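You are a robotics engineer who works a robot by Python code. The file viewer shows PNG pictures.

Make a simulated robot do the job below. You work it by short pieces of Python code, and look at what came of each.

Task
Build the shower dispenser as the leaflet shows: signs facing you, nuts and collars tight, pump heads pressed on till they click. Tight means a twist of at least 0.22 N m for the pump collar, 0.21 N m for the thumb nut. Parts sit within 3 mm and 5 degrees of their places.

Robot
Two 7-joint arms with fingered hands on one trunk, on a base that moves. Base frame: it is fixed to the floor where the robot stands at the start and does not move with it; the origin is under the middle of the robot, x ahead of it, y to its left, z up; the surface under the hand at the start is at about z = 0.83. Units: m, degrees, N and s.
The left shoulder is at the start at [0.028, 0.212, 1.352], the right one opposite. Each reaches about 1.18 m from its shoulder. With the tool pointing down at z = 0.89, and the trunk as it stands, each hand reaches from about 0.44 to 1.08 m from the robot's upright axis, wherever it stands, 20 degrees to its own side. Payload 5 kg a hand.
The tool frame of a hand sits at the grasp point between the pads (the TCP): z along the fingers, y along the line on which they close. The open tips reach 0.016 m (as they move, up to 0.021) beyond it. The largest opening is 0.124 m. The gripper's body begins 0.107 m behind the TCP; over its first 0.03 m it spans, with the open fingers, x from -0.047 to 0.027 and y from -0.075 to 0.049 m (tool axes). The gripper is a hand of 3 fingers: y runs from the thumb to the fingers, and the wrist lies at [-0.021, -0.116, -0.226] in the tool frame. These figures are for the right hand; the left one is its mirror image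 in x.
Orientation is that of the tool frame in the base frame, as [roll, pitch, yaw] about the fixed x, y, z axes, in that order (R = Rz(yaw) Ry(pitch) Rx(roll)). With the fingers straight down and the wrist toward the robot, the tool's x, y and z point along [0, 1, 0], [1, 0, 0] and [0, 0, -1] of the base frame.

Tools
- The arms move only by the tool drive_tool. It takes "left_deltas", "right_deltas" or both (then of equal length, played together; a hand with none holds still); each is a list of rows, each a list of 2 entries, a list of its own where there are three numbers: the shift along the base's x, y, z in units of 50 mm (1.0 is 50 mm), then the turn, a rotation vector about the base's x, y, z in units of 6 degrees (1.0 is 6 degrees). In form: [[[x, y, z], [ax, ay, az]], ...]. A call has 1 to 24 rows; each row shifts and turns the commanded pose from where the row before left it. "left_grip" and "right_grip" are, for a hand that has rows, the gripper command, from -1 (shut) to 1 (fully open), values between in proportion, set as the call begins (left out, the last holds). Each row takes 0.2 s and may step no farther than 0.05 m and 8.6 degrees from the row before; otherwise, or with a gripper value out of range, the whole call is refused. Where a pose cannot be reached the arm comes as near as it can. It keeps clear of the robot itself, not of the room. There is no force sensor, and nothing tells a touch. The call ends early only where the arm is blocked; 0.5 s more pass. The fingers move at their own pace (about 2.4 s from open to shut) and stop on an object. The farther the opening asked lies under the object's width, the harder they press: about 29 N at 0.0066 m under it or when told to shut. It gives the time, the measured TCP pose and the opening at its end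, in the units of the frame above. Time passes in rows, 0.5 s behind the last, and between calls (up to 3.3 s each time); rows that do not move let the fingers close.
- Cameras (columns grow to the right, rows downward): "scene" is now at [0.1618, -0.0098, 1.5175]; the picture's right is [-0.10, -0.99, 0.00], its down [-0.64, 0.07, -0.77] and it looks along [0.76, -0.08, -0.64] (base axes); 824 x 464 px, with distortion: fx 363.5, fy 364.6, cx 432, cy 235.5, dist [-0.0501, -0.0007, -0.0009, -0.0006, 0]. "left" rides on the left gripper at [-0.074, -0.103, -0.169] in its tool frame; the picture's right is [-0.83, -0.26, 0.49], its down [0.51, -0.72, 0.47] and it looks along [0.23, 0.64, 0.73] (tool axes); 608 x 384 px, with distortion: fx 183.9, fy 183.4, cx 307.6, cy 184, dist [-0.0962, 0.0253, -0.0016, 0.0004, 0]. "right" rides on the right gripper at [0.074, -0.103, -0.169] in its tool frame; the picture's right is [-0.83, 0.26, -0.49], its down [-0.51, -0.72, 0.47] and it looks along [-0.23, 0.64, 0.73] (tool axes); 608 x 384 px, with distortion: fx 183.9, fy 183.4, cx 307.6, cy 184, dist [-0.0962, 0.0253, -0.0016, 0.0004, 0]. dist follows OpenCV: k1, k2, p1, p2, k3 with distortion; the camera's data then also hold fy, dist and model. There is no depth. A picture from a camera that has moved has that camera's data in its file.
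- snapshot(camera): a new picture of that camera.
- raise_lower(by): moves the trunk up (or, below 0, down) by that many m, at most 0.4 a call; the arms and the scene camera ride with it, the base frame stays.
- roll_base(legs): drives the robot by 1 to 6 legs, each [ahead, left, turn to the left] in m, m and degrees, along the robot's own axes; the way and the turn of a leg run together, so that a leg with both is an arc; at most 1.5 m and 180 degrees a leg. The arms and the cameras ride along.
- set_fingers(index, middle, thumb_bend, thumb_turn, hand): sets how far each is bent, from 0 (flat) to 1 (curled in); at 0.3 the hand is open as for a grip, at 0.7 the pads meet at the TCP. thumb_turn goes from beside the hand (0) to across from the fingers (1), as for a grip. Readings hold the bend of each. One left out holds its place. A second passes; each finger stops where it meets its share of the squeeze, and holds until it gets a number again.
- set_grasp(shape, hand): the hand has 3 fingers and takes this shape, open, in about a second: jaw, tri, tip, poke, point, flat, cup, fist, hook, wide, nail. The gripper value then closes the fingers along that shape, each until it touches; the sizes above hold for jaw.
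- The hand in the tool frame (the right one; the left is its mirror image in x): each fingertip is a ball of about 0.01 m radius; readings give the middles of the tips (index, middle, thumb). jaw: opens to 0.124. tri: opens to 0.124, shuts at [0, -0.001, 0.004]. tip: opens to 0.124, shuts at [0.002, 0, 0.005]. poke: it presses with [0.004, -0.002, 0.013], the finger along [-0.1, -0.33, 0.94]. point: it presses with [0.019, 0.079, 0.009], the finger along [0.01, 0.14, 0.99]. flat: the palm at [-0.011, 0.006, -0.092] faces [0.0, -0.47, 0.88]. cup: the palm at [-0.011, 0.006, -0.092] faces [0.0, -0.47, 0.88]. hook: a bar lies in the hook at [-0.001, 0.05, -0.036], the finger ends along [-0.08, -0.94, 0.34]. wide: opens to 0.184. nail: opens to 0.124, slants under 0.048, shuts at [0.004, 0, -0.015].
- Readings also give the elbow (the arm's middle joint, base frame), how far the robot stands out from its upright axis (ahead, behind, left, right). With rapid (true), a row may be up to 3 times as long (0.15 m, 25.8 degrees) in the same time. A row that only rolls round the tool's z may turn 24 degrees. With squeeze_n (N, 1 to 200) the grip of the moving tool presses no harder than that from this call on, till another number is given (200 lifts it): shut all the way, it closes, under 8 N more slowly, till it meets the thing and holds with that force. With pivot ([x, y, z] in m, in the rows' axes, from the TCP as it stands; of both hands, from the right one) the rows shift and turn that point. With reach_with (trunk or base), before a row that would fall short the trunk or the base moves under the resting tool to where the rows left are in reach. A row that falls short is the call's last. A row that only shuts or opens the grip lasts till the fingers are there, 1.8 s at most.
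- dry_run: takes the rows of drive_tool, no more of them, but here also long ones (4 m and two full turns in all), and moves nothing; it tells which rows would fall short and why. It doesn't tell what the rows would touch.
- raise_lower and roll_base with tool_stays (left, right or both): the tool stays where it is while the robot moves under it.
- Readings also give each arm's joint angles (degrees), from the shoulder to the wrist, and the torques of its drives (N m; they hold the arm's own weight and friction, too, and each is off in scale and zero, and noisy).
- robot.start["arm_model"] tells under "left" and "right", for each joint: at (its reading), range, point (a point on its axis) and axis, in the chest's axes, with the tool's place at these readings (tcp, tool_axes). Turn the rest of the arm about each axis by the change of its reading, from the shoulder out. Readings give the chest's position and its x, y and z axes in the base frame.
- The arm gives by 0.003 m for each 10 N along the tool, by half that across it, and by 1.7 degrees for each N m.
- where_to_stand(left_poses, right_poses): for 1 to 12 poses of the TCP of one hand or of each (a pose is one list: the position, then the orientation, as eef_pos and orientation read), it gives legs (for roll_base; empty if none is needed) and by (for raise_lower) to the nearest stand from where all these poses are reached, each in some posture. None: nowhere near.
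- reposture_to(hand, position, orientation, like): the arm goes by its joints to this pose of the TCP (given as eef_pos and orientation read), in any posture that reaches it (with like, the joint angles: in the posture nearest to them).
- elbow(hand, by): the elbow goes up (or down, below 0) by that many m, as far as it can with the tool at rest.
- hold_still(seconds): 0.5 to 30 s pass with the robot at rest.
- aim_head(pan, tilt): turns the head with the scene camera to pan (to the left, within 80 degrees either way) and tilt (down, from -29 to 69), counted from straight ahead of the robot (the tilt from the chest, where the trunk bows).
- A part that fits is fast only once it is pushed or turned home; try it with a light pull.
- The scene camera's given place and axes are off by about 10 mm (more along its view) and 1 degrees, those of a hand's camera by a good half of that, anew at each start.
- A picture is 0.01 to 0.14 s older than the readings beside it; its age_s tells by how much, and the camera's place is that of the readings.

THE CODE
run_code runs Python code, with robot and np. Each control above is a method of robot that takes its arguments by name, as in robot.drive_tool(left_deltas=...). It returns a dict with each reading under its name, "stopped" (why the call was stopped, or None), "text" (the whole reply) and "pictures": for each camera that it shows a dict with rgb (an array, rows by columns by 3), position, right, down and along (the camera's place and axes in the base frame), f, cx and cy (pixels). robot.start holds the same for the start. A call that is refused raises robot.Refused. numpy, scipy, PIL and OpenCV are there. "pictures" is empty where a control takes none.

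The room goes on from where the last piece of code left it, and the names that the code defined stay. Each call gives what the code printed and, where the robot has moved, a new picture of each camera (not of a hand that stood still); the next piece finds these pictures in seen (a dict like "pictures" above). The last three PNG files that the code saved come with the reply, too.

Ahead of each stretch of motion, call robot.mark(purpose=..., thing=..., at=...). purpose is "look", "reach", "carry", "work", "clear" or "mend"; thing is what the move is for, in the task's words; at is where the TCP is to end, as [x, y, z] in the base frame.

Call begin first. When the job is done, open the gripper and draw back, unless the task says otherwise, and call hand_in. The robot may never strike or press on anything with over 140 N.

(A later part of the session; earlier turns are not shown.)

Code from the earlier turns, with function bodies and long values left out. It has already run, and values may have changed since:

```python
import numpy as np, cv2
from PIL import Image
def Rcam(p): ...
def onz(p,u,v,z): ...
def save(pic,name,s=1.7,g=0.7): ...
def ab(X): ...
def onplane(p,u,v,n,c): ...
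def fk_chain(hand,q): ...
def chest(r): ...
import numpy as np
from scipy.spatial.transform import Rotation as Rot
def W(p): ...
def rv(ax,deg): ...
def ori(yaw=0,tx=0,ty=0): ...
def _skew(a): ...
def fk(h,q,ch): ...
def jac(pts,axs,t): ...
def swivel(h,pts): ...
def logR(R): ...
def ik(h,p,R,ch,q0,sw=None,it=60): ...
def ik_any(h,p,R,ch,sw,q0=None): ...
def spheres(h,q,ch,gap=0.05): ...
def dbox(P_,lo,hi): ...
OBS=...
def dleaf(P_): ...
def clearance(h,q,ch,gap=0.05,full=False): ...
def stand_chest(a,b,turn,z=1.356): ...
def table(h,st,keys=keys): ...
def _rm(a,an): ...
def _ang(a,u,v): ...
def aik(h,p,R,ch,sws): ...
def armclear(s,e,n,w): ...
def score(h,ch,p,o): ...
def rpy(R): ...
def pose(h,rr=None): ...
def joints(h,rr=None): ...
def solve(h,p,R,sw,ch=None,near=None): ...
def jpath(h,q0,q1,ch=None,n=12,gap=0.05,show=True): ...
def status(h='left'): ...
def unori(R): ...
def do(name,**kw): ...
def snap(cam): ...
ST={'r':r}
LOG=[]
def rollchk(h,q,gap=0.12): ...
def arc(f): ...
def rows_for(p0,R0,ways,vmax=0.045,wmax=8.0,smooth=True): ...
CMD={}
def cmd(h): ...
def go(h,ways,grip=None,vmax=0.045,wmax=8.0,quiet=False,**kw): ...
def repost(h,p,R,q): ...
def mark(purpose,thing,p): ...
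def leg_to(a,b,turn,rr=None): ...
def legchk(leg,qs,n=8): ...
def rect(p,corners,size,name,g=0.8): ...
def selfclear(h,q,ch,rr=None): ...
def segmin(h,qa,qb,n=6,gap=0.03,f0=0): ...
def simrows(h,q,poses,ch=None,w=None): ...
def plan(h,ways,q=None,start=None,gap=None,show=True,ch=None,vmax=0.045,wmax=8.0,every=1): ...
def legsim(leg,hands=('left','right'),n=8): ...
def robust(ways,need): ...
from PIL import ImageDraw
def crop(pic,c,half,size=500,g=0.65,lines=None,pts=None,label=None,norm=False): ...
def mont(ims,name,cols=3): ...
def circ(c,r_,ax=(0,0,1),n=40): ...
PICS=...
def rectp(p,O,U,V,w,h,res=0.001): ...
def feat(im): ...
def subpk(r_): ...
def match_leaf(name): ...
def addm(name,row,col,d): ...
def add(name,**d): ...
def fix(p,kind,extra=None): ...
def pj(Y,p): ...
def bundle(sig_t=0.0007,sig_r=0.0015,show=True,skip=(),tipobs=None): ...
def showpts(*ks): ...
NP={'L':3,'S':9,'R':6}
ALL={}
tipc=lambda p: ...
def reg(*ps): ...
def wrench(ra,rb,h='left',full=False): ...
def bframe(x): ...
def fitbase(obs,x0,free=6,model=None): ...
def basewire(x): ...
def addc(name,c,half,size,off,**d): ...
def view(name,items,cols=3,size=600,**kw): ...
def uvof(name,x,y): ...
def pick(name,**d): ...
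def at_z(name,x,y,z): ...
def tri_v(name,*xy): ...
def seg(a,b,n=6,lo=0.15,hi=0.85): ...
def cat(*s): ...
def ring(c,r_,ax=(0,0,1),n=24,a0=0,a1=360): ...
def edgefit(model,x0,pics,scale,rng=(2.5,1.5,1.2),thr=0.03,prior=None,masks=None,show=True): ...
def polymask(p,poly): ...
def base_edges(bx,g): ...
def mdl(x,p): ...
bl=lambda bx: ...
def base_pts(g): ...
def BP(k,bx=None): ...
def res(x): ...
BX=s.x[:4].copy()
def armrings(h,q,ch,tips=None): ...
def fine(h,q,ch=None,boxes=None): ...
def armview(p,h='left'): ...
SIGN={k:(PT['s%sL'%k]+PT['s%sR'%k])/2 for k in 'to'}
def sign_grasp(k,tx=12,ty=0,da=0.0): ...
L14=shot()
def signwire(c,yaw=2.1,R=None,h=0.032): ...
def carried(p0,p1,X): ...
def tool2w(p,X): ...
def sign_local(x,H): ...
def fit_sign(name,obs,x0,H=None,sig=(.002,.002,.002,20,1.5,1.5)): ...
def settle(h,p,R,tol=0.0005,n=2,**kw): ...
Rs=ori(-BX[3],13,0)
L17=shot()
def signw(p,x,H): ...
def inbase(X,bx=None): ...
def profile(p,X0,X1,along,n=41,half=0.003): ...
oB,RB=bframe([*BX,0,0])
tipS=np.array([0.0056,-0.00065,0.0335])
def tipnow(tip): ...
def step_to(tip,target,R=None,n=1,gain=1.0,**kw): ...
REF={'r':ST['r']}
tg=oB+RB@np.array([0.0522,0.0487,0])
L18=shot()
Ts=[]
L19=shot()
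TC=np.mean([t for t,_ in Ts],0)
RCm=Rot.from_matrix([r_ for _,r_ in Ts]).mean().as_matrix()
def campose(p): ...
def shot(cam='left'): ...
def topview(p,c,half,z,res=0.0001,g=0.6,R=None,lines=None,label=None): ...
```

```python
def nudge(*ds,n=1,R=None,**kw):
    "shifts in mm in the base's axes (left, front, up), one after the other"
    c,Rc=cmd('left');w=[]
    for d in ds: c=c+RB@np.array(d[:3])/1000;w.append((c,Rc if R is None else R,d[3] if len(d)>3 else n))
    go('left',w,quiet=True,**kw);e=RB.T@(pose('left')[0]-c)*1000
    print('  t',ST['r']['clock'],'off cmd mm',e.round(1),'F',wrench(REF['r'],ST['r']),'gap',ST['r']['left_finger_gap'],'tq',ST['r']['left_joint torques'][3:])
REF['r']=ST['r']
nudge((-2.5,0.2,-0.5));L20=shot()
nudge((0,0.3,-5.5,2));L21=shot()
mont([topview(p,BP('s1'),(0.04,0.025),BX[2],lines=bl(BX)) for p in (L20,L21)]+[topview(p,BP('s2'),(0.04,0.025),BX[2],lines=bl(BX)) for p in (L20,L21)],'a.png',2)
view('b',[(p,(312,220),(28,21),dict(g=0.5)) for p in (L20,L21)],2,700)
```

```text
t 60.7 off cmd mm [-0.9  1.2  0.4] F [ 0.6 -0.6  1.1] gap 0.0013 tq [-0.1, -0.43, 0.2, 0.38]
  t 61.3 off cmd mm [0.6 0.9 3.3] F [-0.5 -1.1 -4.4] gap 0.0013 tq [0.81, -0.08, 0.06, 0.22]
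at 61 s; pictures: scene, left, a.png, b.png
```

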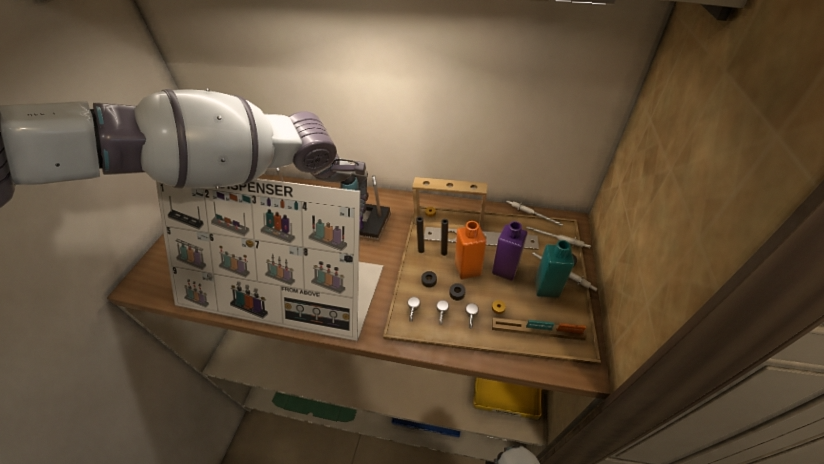

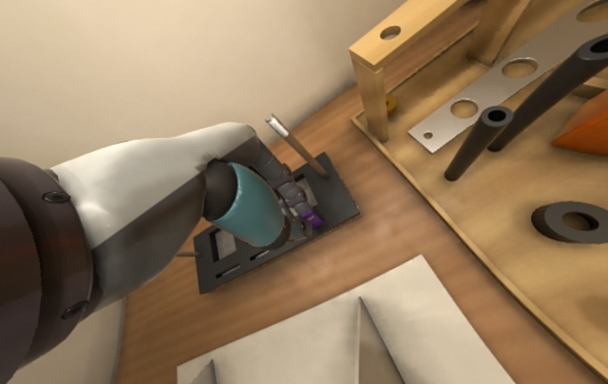

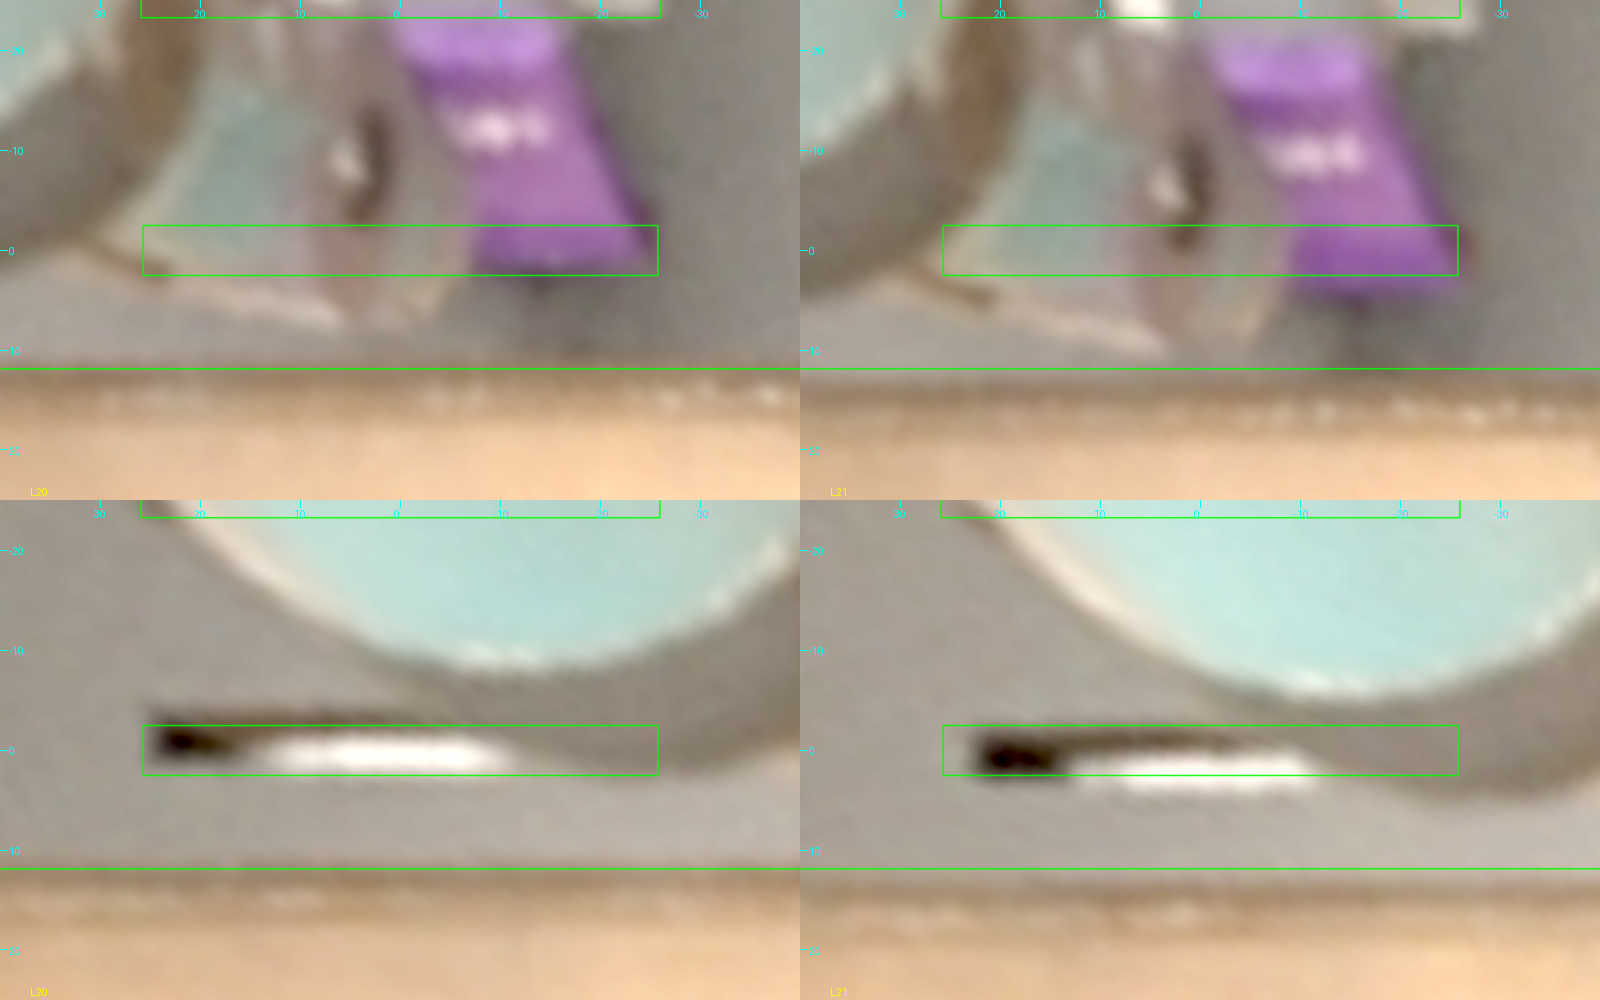

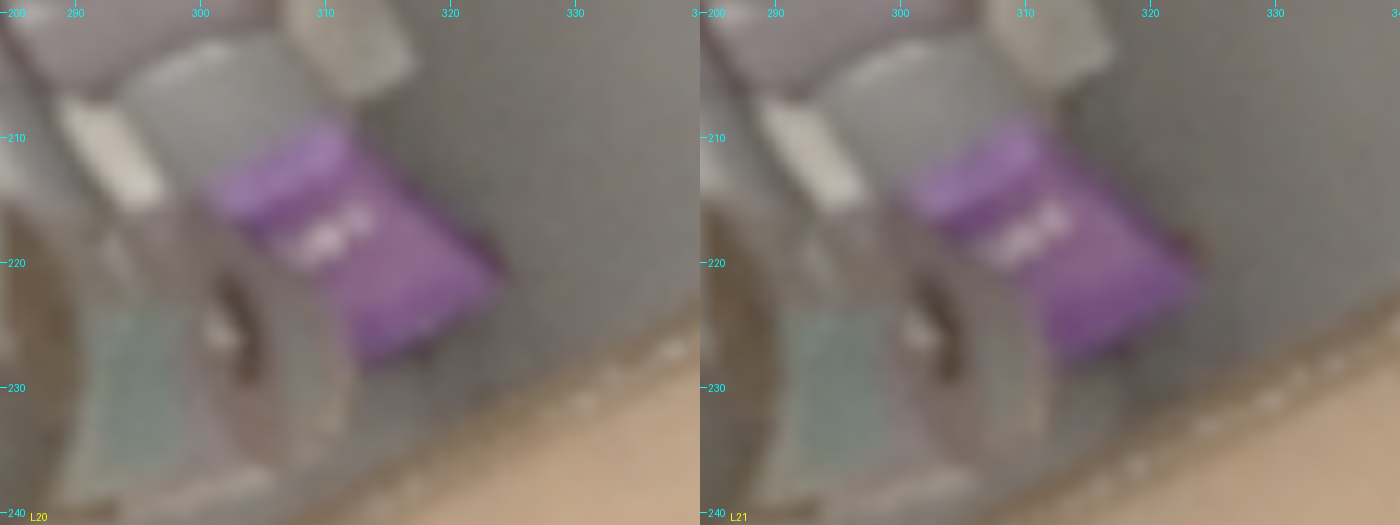

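```python
nudge((0,-0.5,2.2),(-0.2,-1.3,0),(0,0,-3.2));L22=shot()
mont([topview(p,BP('s1'),(0.04,0.025),BX[2],lines=bl(BX)) for p in (L21,L22)]+[topview(p,BP('s2'),(0.04,0.025),BX[2],lines=bl(BX)) for p in (L21,L22)],'a.png',2)
view('b',[(p,(312,220),(28,21),dict(g=0.5)) for p in (L21,L22)],2,700)
```

```text
t 62.6 off cmd mm [0.7 1.5 0.2] F [ 0.4  0.9 -0.4] gap 0.0019 tq [-0.19, -0.59, 0.41, 0.36]
at 63 s; pictures: scene, left, a.png, b.png
```

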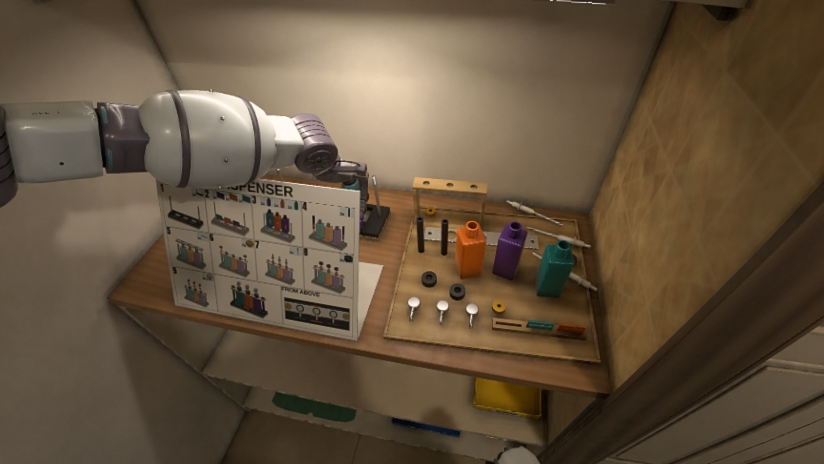

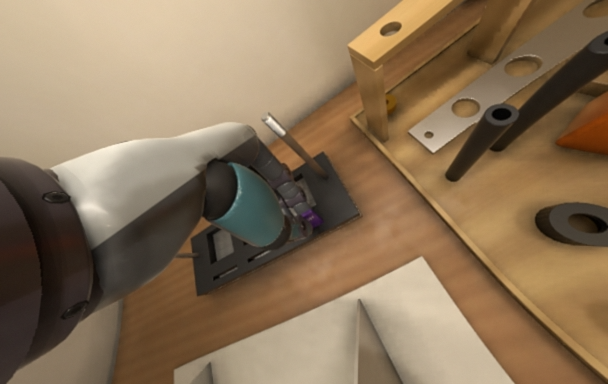

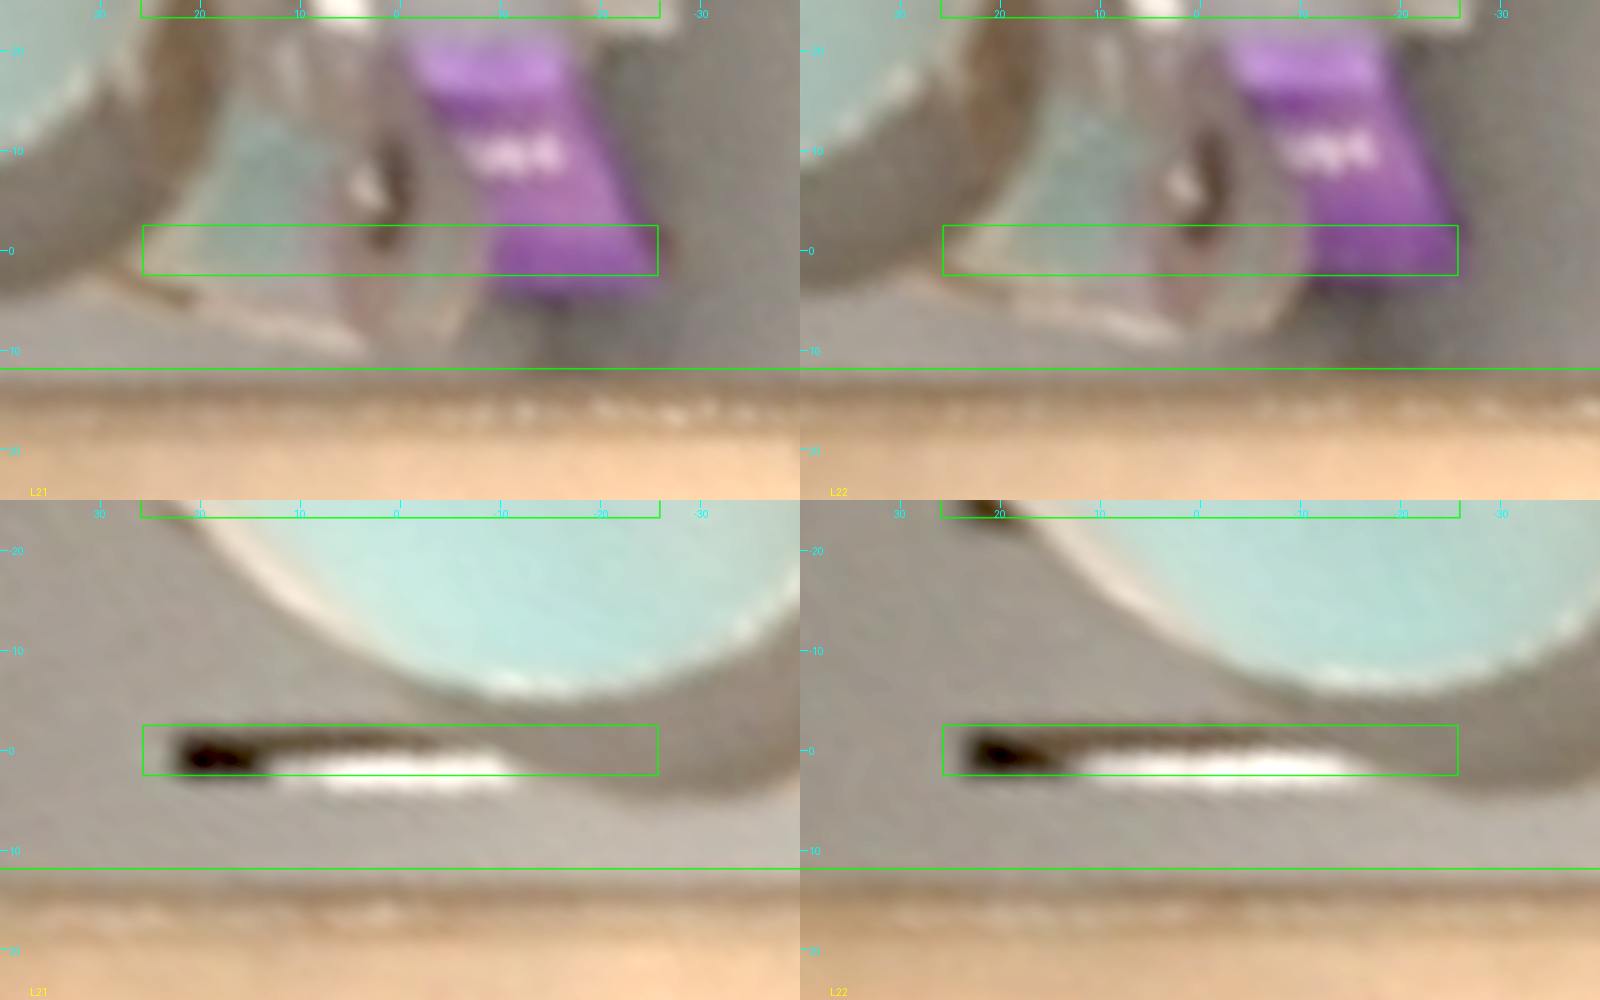

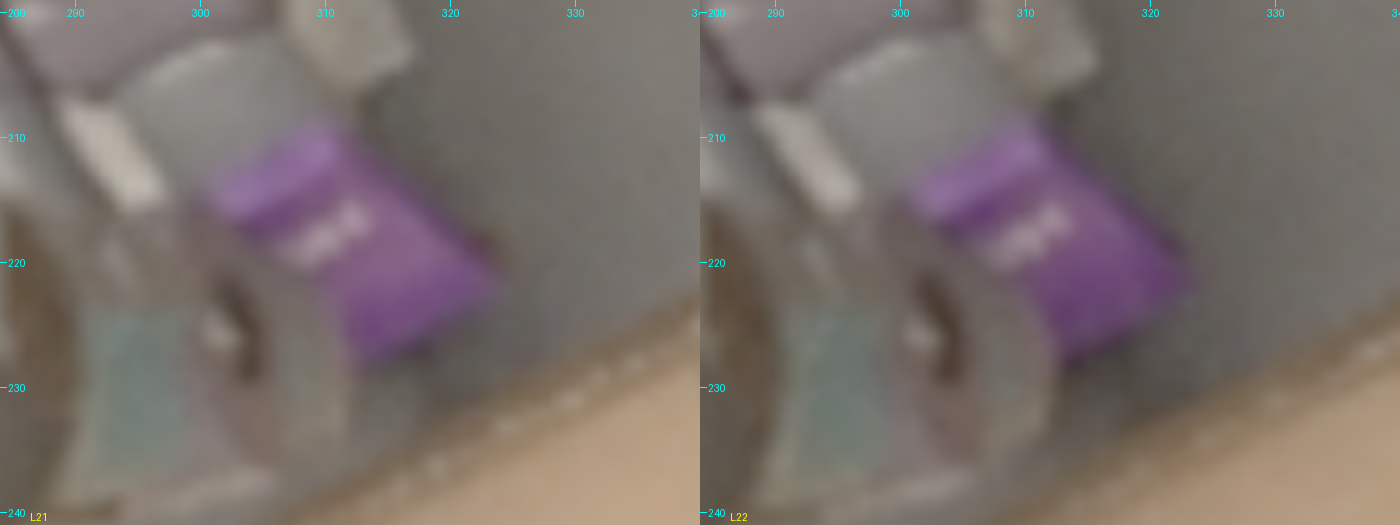

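```python
CMD_IN={'s1':(cmd('left')[0].copy(),tipS.copy())}
print('entry: cmd tip in base',inbase(cmd('left')[0]+cmd('left')[1]@tipS).round(4),fine('left',joints('left')))
nudge((0,2.5,-4,2));print(fine('left',joints('left')))
mark('clear','purple sign',pose('left')[0]+[0,0,0.05])
nudge((0,0,0),grip=-0.72)
nudge((0,-3,25),(0,-2,25));L23=shot();S15=shot('scene')
def signseat(k,h=0.020): return signwire(BP(k)+[0,0,h],-BX[3],h=h)
view('a',[(L23,BP('s1'),(32,24),dict(g=0.5,lines=signseat('s1'))),(L23,BP('s1'),(32,24),dict(g=0.5)),(S15,BP('s1'),(20,15),dict(lines=signseat('s1')))],2,800)
```

```text
entry: cmd tip in base [ 0.0516  0.0475 -0.0046] [(0.021, 'leaflet', 'neck'), (0.099, 'back', 'hand'), (0.115, 'upshelf', 'fore')]
  t 63.3 off cmd mm [0.9 1.9 1.2] F [ 0.4 -1.3 -1.4] gap 0.0018 tq [0.52, -0.32, 0.02, 0.24]
[(0.017, 'leaflet', 'neck'), (0.101, 'back', 'hand'), (0.118, 'upshelf', 'fore')]
  t 64.7 off cmd mm [1.5 0.7 1.1] F [-0.1 -0.2 -0.1] gap 0.0173 tq [0.04, -0.39, 0.27, 0.46]
  t 66.1 off cmd mm [0.4 0.8 0.7] F [ 0.4 -0.3  0.7] gap 0.0173 tq [-0.2, -0.46, 0.21, 0.41]
at 66 s; pictures: scene, left, a.png
```

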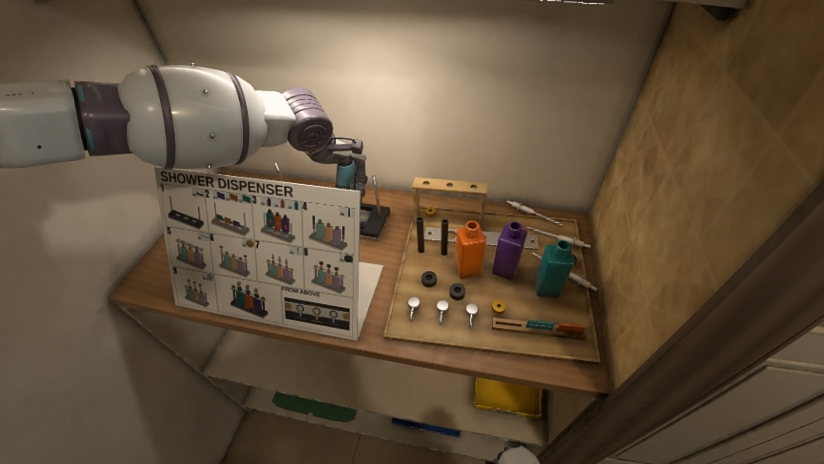

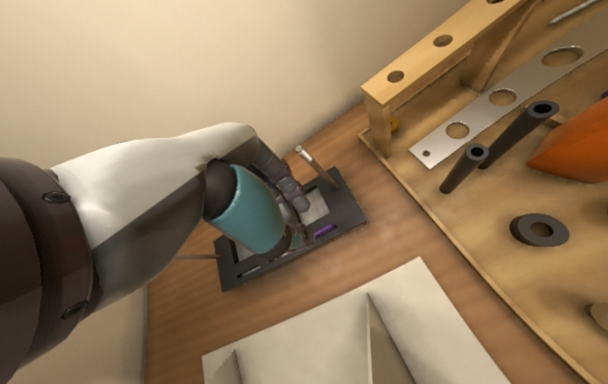

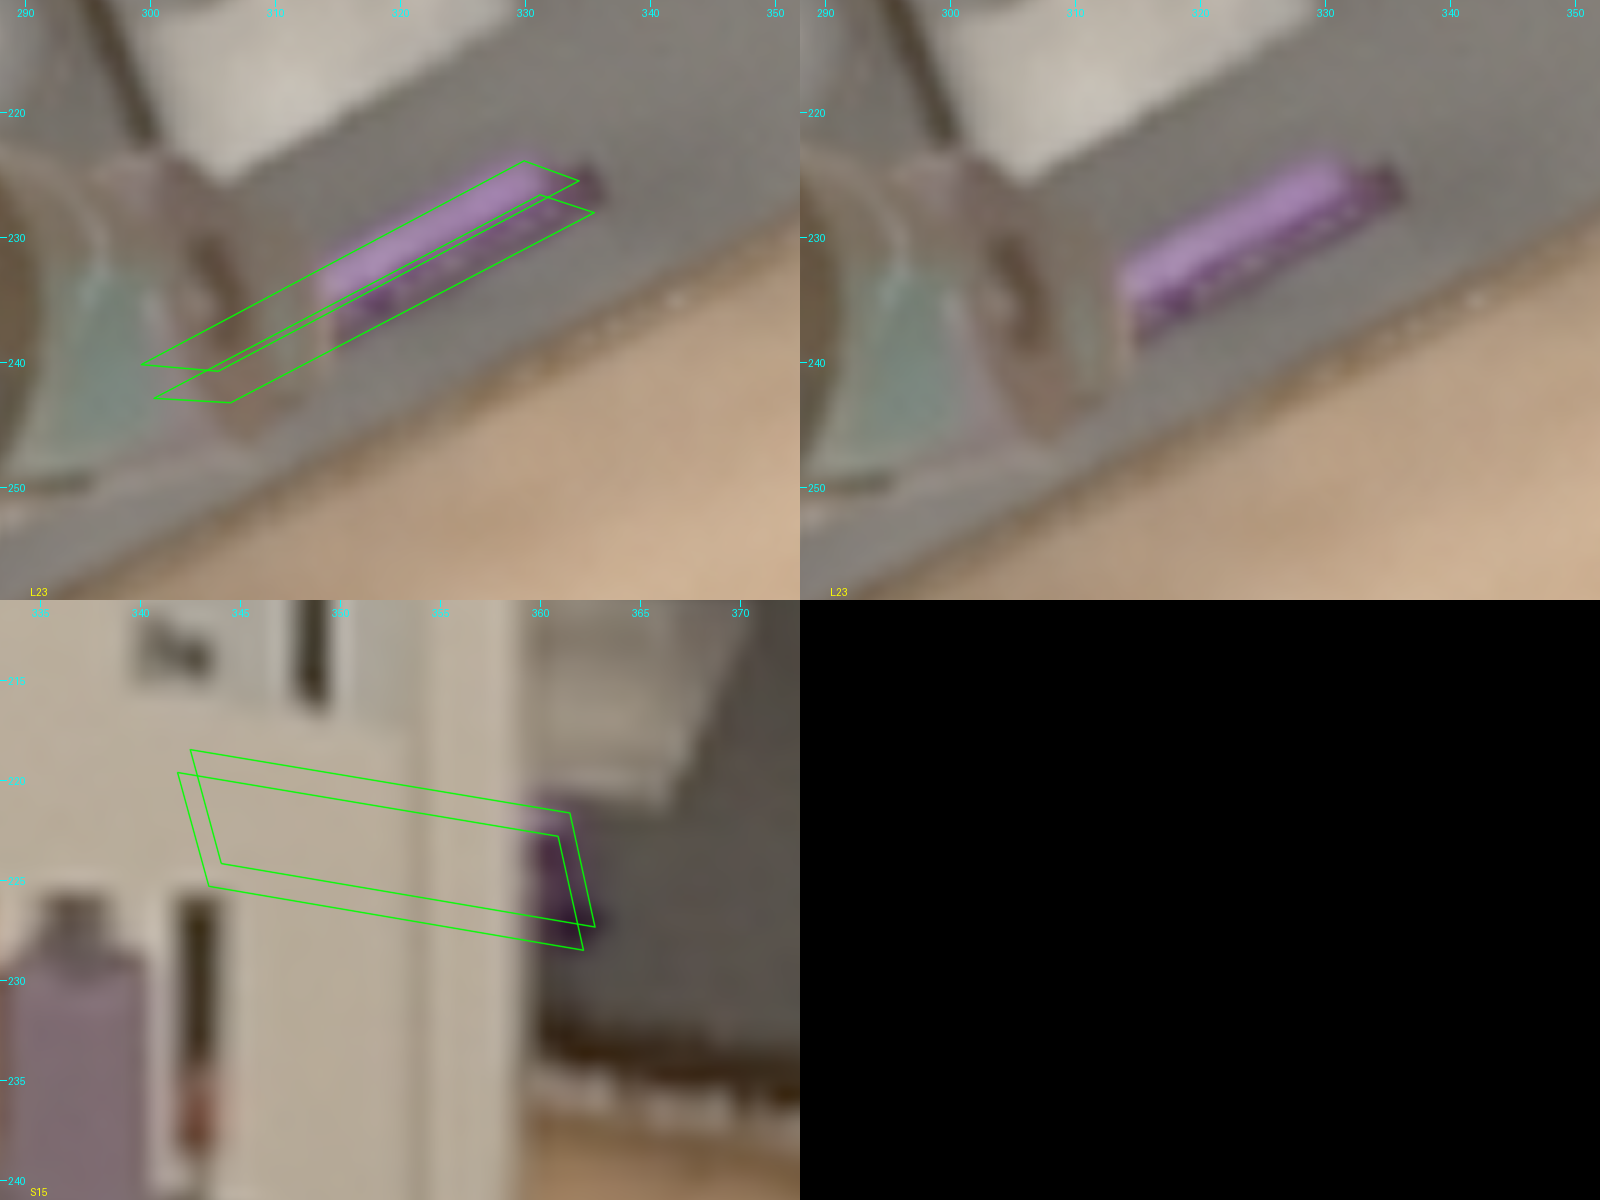

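```python
OBS['jamb']=([-0.01,0.315,0],[0.115,0.345,3]);OBS['rightwall']=([-0.01,0.33,0],[0.106,2,3])
BOT={'teal':([0.195,0.526,0],[0.25,0.58,0.985]),'purple':([0.285,0.555,0],[0.345,0.612,0.985]),'orange':([0.37,0.538,0],[0.43,0.60,0.985])}
def sign_grasp(k,tx=13,ty=0,da=0.0,dz=-0.0065):
    R=ori(2.1,tx,ty);c=SIGN[k]+W([da,-0.0005,dz]);return c-R@np.array([0.003,0,0.004]),R
pg,Rg=sign_grasp('o',13,8,0.007,-0.0075);print(ab(pg))
w=[(W([0.675,0.635,1.02]),Rs),(W([0.58,0.60,1.03]),Rs),(W([0.45,0.50,1.04]),ori(1,13,4)),(W([0.28,0.435,0.99]),Rg),(pg+W([0.01,-0.005,0.06]),Rg),(pg+[0,0,0.025],Rg)]
q=plan('left',w,every=3);print(fine('left',q,boxes=BOT));q=plan('left',[(pg,Rg)],q=q,start=w[-1],show=False);print(fine('left',q,boxes=BOT))
```

```text
[0.1858 0.4463 0.869 ]
0 [0.681 0.643 0.961] elb [0.94 0.24 1.36] sw 106 lim j3 34 (0.066, 'leaflet', 'cam') self 0.34
3 [0.643 0.623 1.023] elb [0.94 0.23 1.39] sw 104 lim j3 35 (0.032, 'upshelf', 'wrist') self 0.34
6 [0.548 0.575 1.032] elb [0.92 0.26 1.4 ] sw 104 lim j4 35 (0.032, 'leaflet', 'hand') self 0.33
9 [0.45 0.5  1.04] elb [0.89 0.29 1.4 ] sw 103 lim j4 24 (0.093, 'leaflet', 'hand') self 0.32
12 [0.348 0.461 1.01 ] elb [0.81 0.34 1.38] sw 102 lim j4 23 (0.128, 'upshelf', 'fore') self 0.30
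15 [0.252 0.437 0.97 ] elb [0.73 0.38 1.34] sw 100 lim j4 27 (0.069, 'jamb', 'cam') self 0.28
18 [0.186 0.446 0.894] elb [0.65 0.39 1.28] sw 99 lim j2 33 (0.007, 'rightwall', 'cam') self 0.25
rows 19 worst (0.007, 'rightwall', 'cam') joint margin 23 q end [  97.   10. -111.  107.   50.  -70.  111.]
[(0.011, 'rightwall', 'cam'), (0.013, 'teal', 'hand'), (0.029, 'jamb', 'cam')]
rows 1 worst (0.007, 'rightwall', 'cam') joint margin 32 q end [  95.    9. -112.  105.   48.  -69.  111.]
[(0.011, 'rightwall', 'cam'), (0.013, 'teal', 'hand'), (0.029, 'jamb', 'cam')]
at 66 s; pictures: none, as the robot has not moved
```

```python
view('b',[(L14,(440,170),(120,100))],1,900)
print([ab(onz(L14,*uv,0.831)).round(3) for uv in ((336,43),(420,139),(503,236))],[ab(onz(PICS['S8'],*uv,0.831)).round(3) for uv in ((280,78),(402,196))])
pg,Rg=sign_grasp('o',13,10,0.007,-0.0075)
w=[(W([0.675,0.635,1.02]),Rs),(W([0.58,0.605,1.03]),Rs),(W([0.45,0.50,1.04]),ori(1,13,4)),(W([0.28,0.435,0.99]),Rg),(pg+W([0.022,-0.003,0.035]),Rg)]
q=plan('left',w,show=False)
mark('reach','orange sign',pg)
go('left',w,grip=-0.74);L24=shot();S16=shot('scene')
view('a',[(L24,(320,215),(50,40),dict(lines=sum([signwire(SIGN[k],h=0.021) for k in 'to'],[]),pts=tipc(L24))),(S16,(610,280),(75,60))],2,880)
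```

```text
[array([0.11 , 0.788, 0.831]), array([0.116, 0.49 , 0.831]), array([0.113, 0.341, 0.831])] [array([0.114, 0.81 , 0.831]), array([0.111, 0.347, 0.831])]
rows 18 worst (0.032, 'upshelf', 'wrist') joint margin 23 q end [  97.   14. -110.  110.   49.  -69.  112.]
t 70.9 stop None | left tcp [0.209  0.4394 0.9047] ori [ 2.4 12.9 10. ] gap 0.0173 sw 98 q [  97.    13.9 -110.   111.    48.6  -70.2  112.5] tq [38.27, -3.59, 19.3, 3.48, -1.04, -0.23, 0.37] (0.036, 'rightwall', 'cam')
   err mm [ 1.  -3.9  0.7] deg [-0.09  0.05  0.24]
at 71 s; pictures: scene, left, b.png, a.png
```

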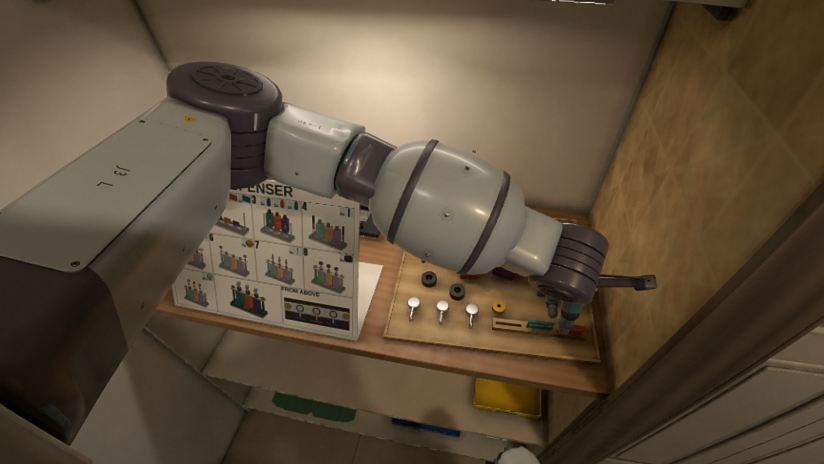

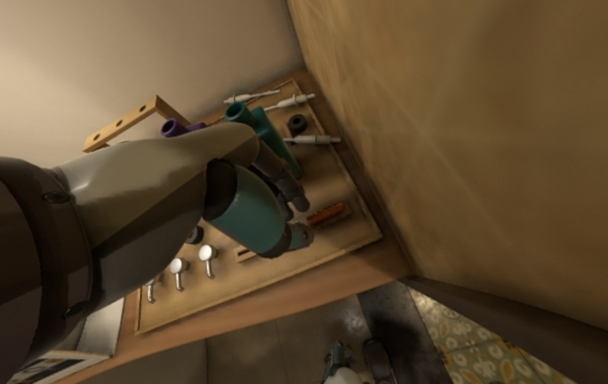

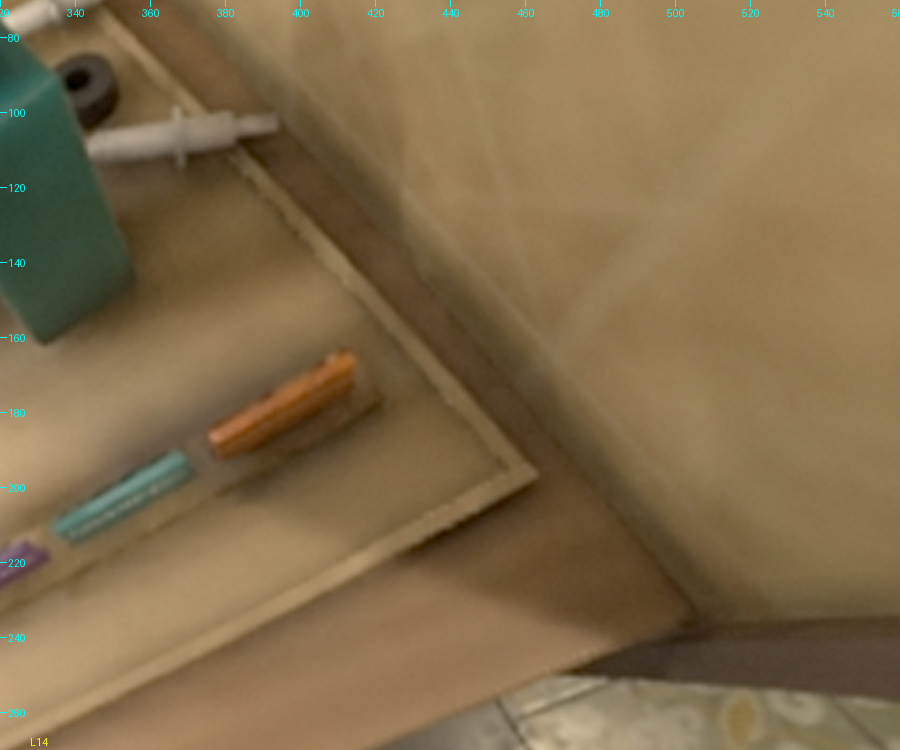

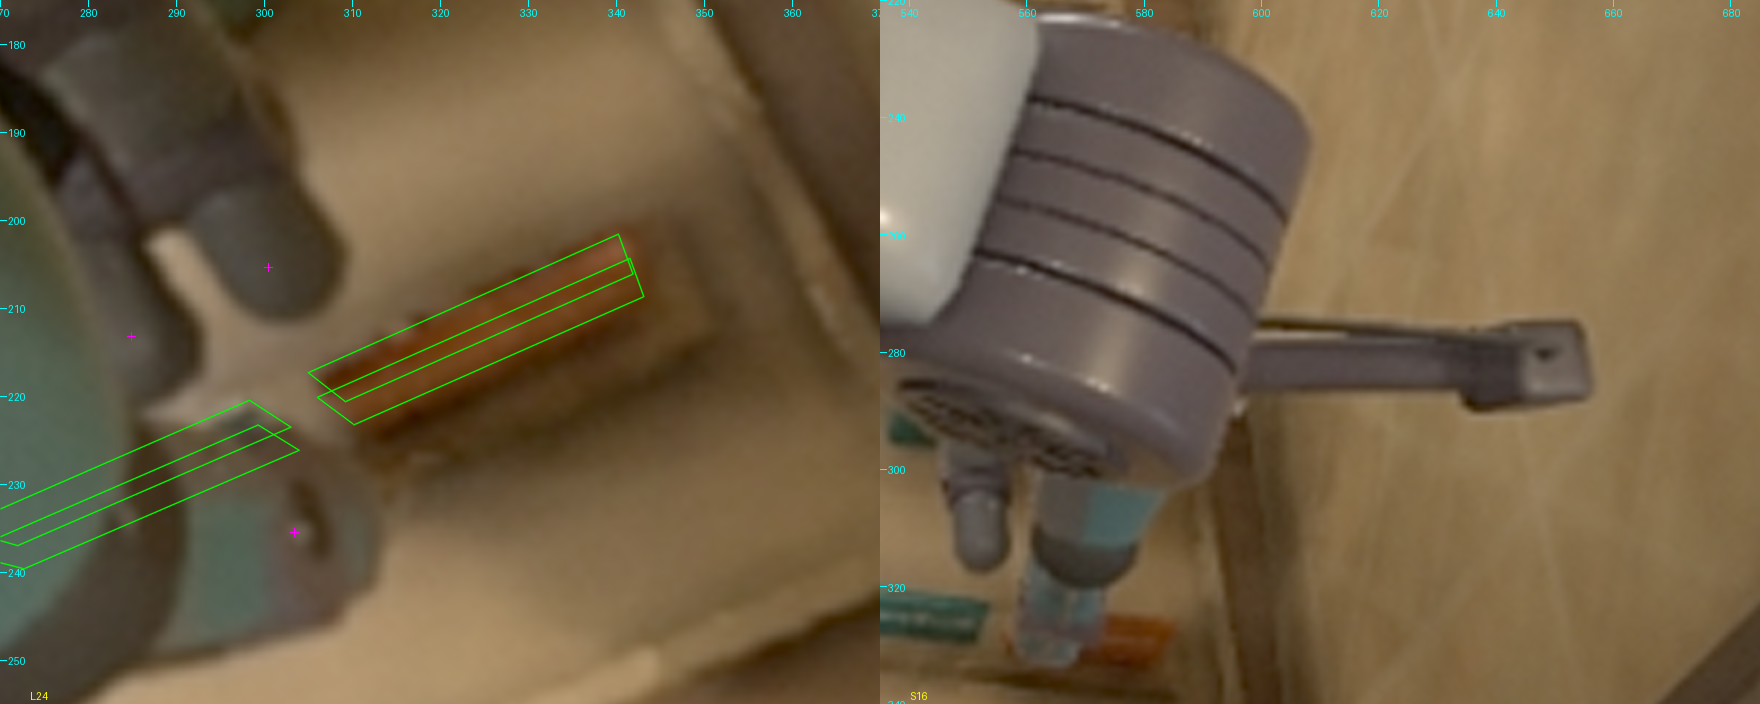

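```python
OBS['rightwall']=([-0.01,0.33,0],[0.11,2,3])
def lag(p): return (ab(p['pose'][0]-p['cmd'][0])*1000).round(1)
print('cam-cmd',lag(L24),wrench(LOG[-2][1],ST['r']))
go('left',[(pg+[0,0,0.018],Rg,2),(pg,Rg,2)],grip=-0.76)
REF['r']=ST['r'];L25=shot();print('cam-cmd',lag(L25))
go('left',[(pg,Rg,1)],grip=-1,squeeze_n=14);print(ST['r']['left_fingertips'],wrench(REF['r'],ST['r']))
mark('carry','orange sign',BP('s2')+[0,0,0.025])
go('left',[(pg+[0,0,0.016],Rg,2),(pg+W([0.012,-0.003,0.05]),Rg,2)]);L26=shot();S17=shot('scene')
def sign_in_tool(ty,da):
    R=rv([0,1,0],ty);return R
Rt=Rg.T@ori(2.1,13,0);c0=Rg.T@(SIGN['o']-pg);c0=np.array([0.003,0,0.004])+Rt@np.array([-0.007,0,-0.0055]);print(c0)
def signw2(p,c,Rt,H=0.033): return [(tool2w(p,[c+Rt@np.array([a*0.0243,b*0.002,h*H]) for a,h in ((-1,0),(1,0),(1,1),(-1,1),(-1,0))]),(0,255,0)) for b in (-1,1)]
view('a',[(L26,(315,217),(35,28),dict(lines=signw2(L26,c0,Rt),norm=True)),(L26,(315,217),(35,28),dict(norm=True)),(S17,tool2w(L26,c0),(25,20),dict(lines=signw2(L26,c0,Rt),norm=True))],3,600)
```

```text
cam-cmd [ 1.1 -4.8 -0.3] [ 2.6 -1.8  4.9]
t 72.1 stop None | left tcp [0.187  0.4435 0.8714] ori [ 2.3 12.7  9.9] gap 0.0151 sw 98 q [  94.2   10.7 -111.   106.3   46.6  -69.   112.6] tq [35.78, -4.96, 17.67, 4.47, -0.63, -0.26, 0.43] (0.009, 'rightwall', 'cam')
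   err mm [ 1.  -2.9  2.4] deg [-0.29  0.06  0.18]
cam-cmd [ 0.7 -1.2  1. ]
t 73.3 stop None | left tcp [0.1862 0.4456 0.8698] ori [ 2.4 12.8 10. ] gap 0.0036 sw 98 q [  94.2   10.7 -111.1  106.3   46.5  -68.9  112.7] tq [35.4, -5.86, 18.35, 5.14, -0.26, -0.04, 0.37] (0.009, 'rightwall', 'cam')
   err mm [ 0.2 -0.8  0.8] deg [-0.19  0.06  0.26]
[[-0.0084, 0.0104, 0.0052], [0.0153, 0.0125, 0.0058], [0.0008, -0.0095, 0.0028]] [-0.1 -1.7  0.8]
t 74.6 stop None | left tcp [0.1974 0.4431 0.9193] ori [ 2.3 12.8 10.1] gap 0.004 sw 98 q [  97.6   13.  -108.6  110.6   50.1  -71.2  112. ] tq [37.89, -4.04, 19.98, 3.15, -0.98, -0.37, 0.29] (0.022, 'rightwall', 'cam')
   err mm [-0.5 -0.2  0.3] deg [-0.19 -0.04  0.26]
[-0.0048  0.     -0.0002]
at 75 s; pictures: scene, left, a.png
```

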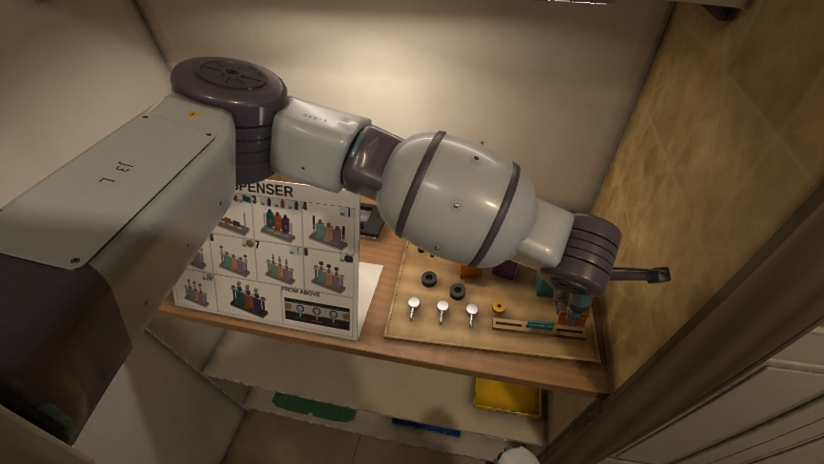

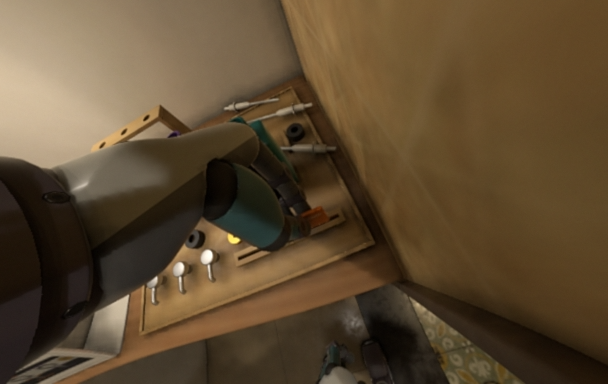

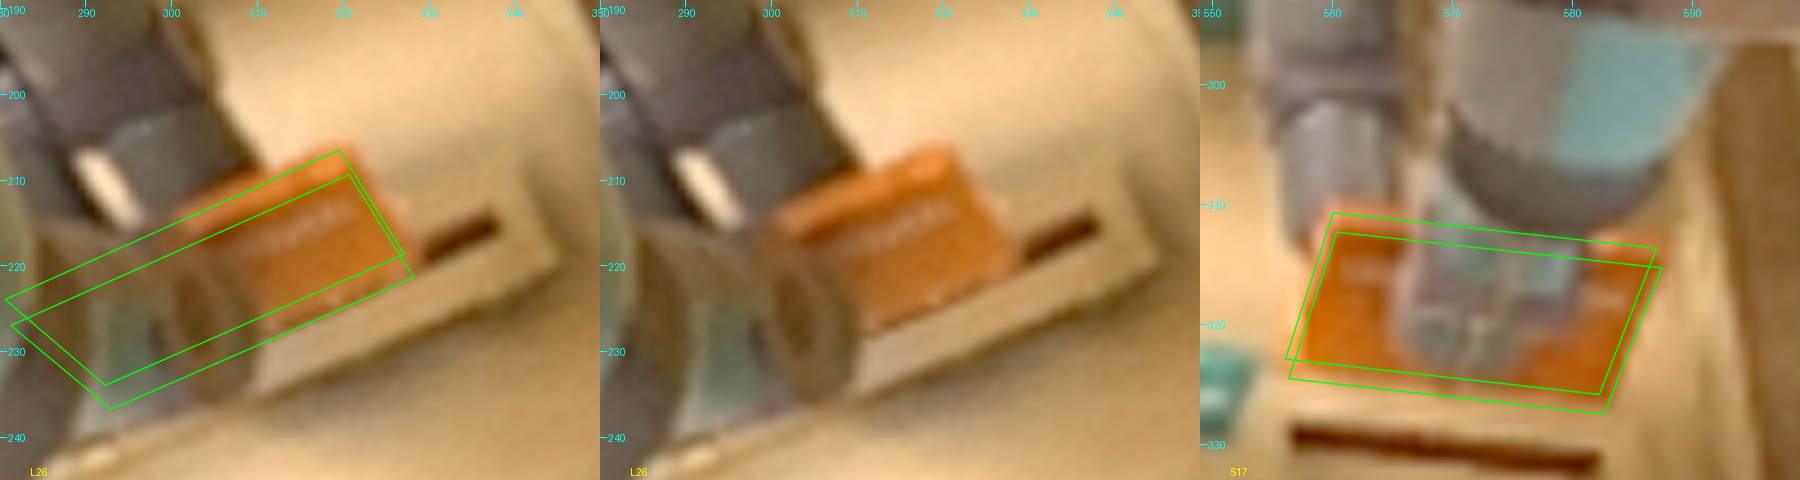

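```python
def half_cross(v):
    v=np.array(v);m=(v[:3].mean()+v[-3:].mean())/2;i=np.where(np.diff(np.sign(v-m)))[0][0];return (i+(m-v[i])/(v[i+1]-v[i]))/(len(v)-1)
def sign_edges(p,c,Rt,chroma,xs=-0.017):
    T=lambda X:tool2w(p,c+Rt@np.array(X));A=p['pose'][1]@Rt
    pr=profile(p,T([xs,0.004,0.033]),T([xs,-0.008,0.033]),A[:,0],25);y=0.004-0.012*half_cross(pr@chroma)
    pr=profile(p,T([-0.019,-0.002,0.026]),T([-0.031,-0.002,0.026]),A[:,2],25);x=-0.019-0.012*half_cross(pr@chroma)
    print('front edge',round(y,5),'right end',round(x,5));return x,y
print('purple');sign_edges(L18,tipS-[0,0,0.033],np.eye(3),np.array([0,-1,1]))
x_,y_=sign_edges(L26,c0,Rt,np.array([1,-1.6,0]))
tipS=c0+Rt@np.array([0,y_+0.002,0.033]);print(tipS)
Rs=ori(-BX[3],13.5,10);ps=BP('s2')+RB@np.array([-0.0009,-0.0009,0])-Rs@tipS
w2=[(W([0.27,0.435,1.0]),Rg),(W([0.45,0.51,1.04]),ori(1,13,10)),(W([0.59,0.61,1.03]),Rs),(ps+W([-0.05,-0.015,0.13]),Rs),(ps+W([0,0,0.07]),Rs),(ps+[0,0,0.02],Rs,2),(ps+[0,0,0.003],Rs,3)]
q=plan('left',w2,show=False,gap=0.004);print(fine('left',q));q2=plan('left',[(ps+RB@np.array([0,0.0025,-0.009]),Rs)],q=q,start=w2[-1][:2],show=False);print(fine('left',q2))
```

```text
purple
front edge -0.00149 right end -0.02595
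front edge -0.00176 right end -0.02578
[0.0009 0.0002 0.0323]
rows 22 worst (0.02, 'leaflet', 'fore') joint margin 23 q end [  98.   55. -110.   82.   88.  -41.   28.]
[(0.025, 'leaflet', 'fore'), (0.094, 'back', 'hand'), (0.119, 'desk', 'hand')]
rows 1 worst (0.009, 'leaflet', 'fore') joint margin 37 q end [  97.   54. -110.   82.   88.  -40.   28.]
[(0.016, 'leaflet', 'fore'), (0.097, 'back', 'hand'), (0.107, 'desk', 'hand')]
at 75 s; pictures: none, as the robot has not moved
```

```python
go('left',w2[:5]);c=cmd('left')
do('elbow',hand='left',by=0.02);status();CMD['left']=c
go('left',w2[5:]);print(fine('left',joints('left')));REF['r']=ST['r']
L27=shot();print(lag(L27));sign_edges(L27,c0,Rt,np.array([1,-1.6,0]))
mont([topview(L27,BP(k),(0.04,0.03),BX[2],lines=bl(BX)) for k in ('s2','s3','s1')],'a.png',2)
```

```text
t 78.7 stop None | left tcp [0.7681 0.6459 0.9596] ori [-2.5 13.1  9.8] gap 0.004 sw 104 q [ 102.9   57.1 -108.1   85.8   88.7  -46.3   28.1] tq [37.53, -2.27, 20.27, -0.24, -0.01, 0.58, 0.29] (0.07, 'leaflet', 'hand')
   err mm [ 1.5 -1.1  1.5] deg [-0.4   0.22 -0.03]
t 79.4 stop None | left tcp [0.7677 0.6458 0.9584] ori [-2.4 13.4  9.7] gap 0.004 sw 108 q [ 107.4   56.  -115.1   85.7   91.6  -43.4   28.2] tq [39.25, -3.69, 20.75, -1.29, -0.1, 0.51, 0.39] (0.071, 'leaflet', 'hand')
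t 80.9 stop None | left tcp [0.7671 0.6447 0.8917] ori [-2.5 13.2  9.9] gap 0.004 sw 112 q [ 102.8   53.6 -117.    82.4   91.   -37.5   28.1] tq [38.25, -2.0, 18.93, -1.02, -0.06, 0.64, 0.38] (0.023, 'leaflet', 'fore')
   err mm [ 0.6 -2.3  0.6] deg [-0.3   0.12  0.06]
[(0.028, 'leaflet', 'neck'), (0.096, 'back', 'hand'), (0.119, 'desk', 'hand')]
[-0.7 -2.9  0. ]
front edge -0.00313 right end -0.02684
at 81 s; pictures: scene, left, a.png
```

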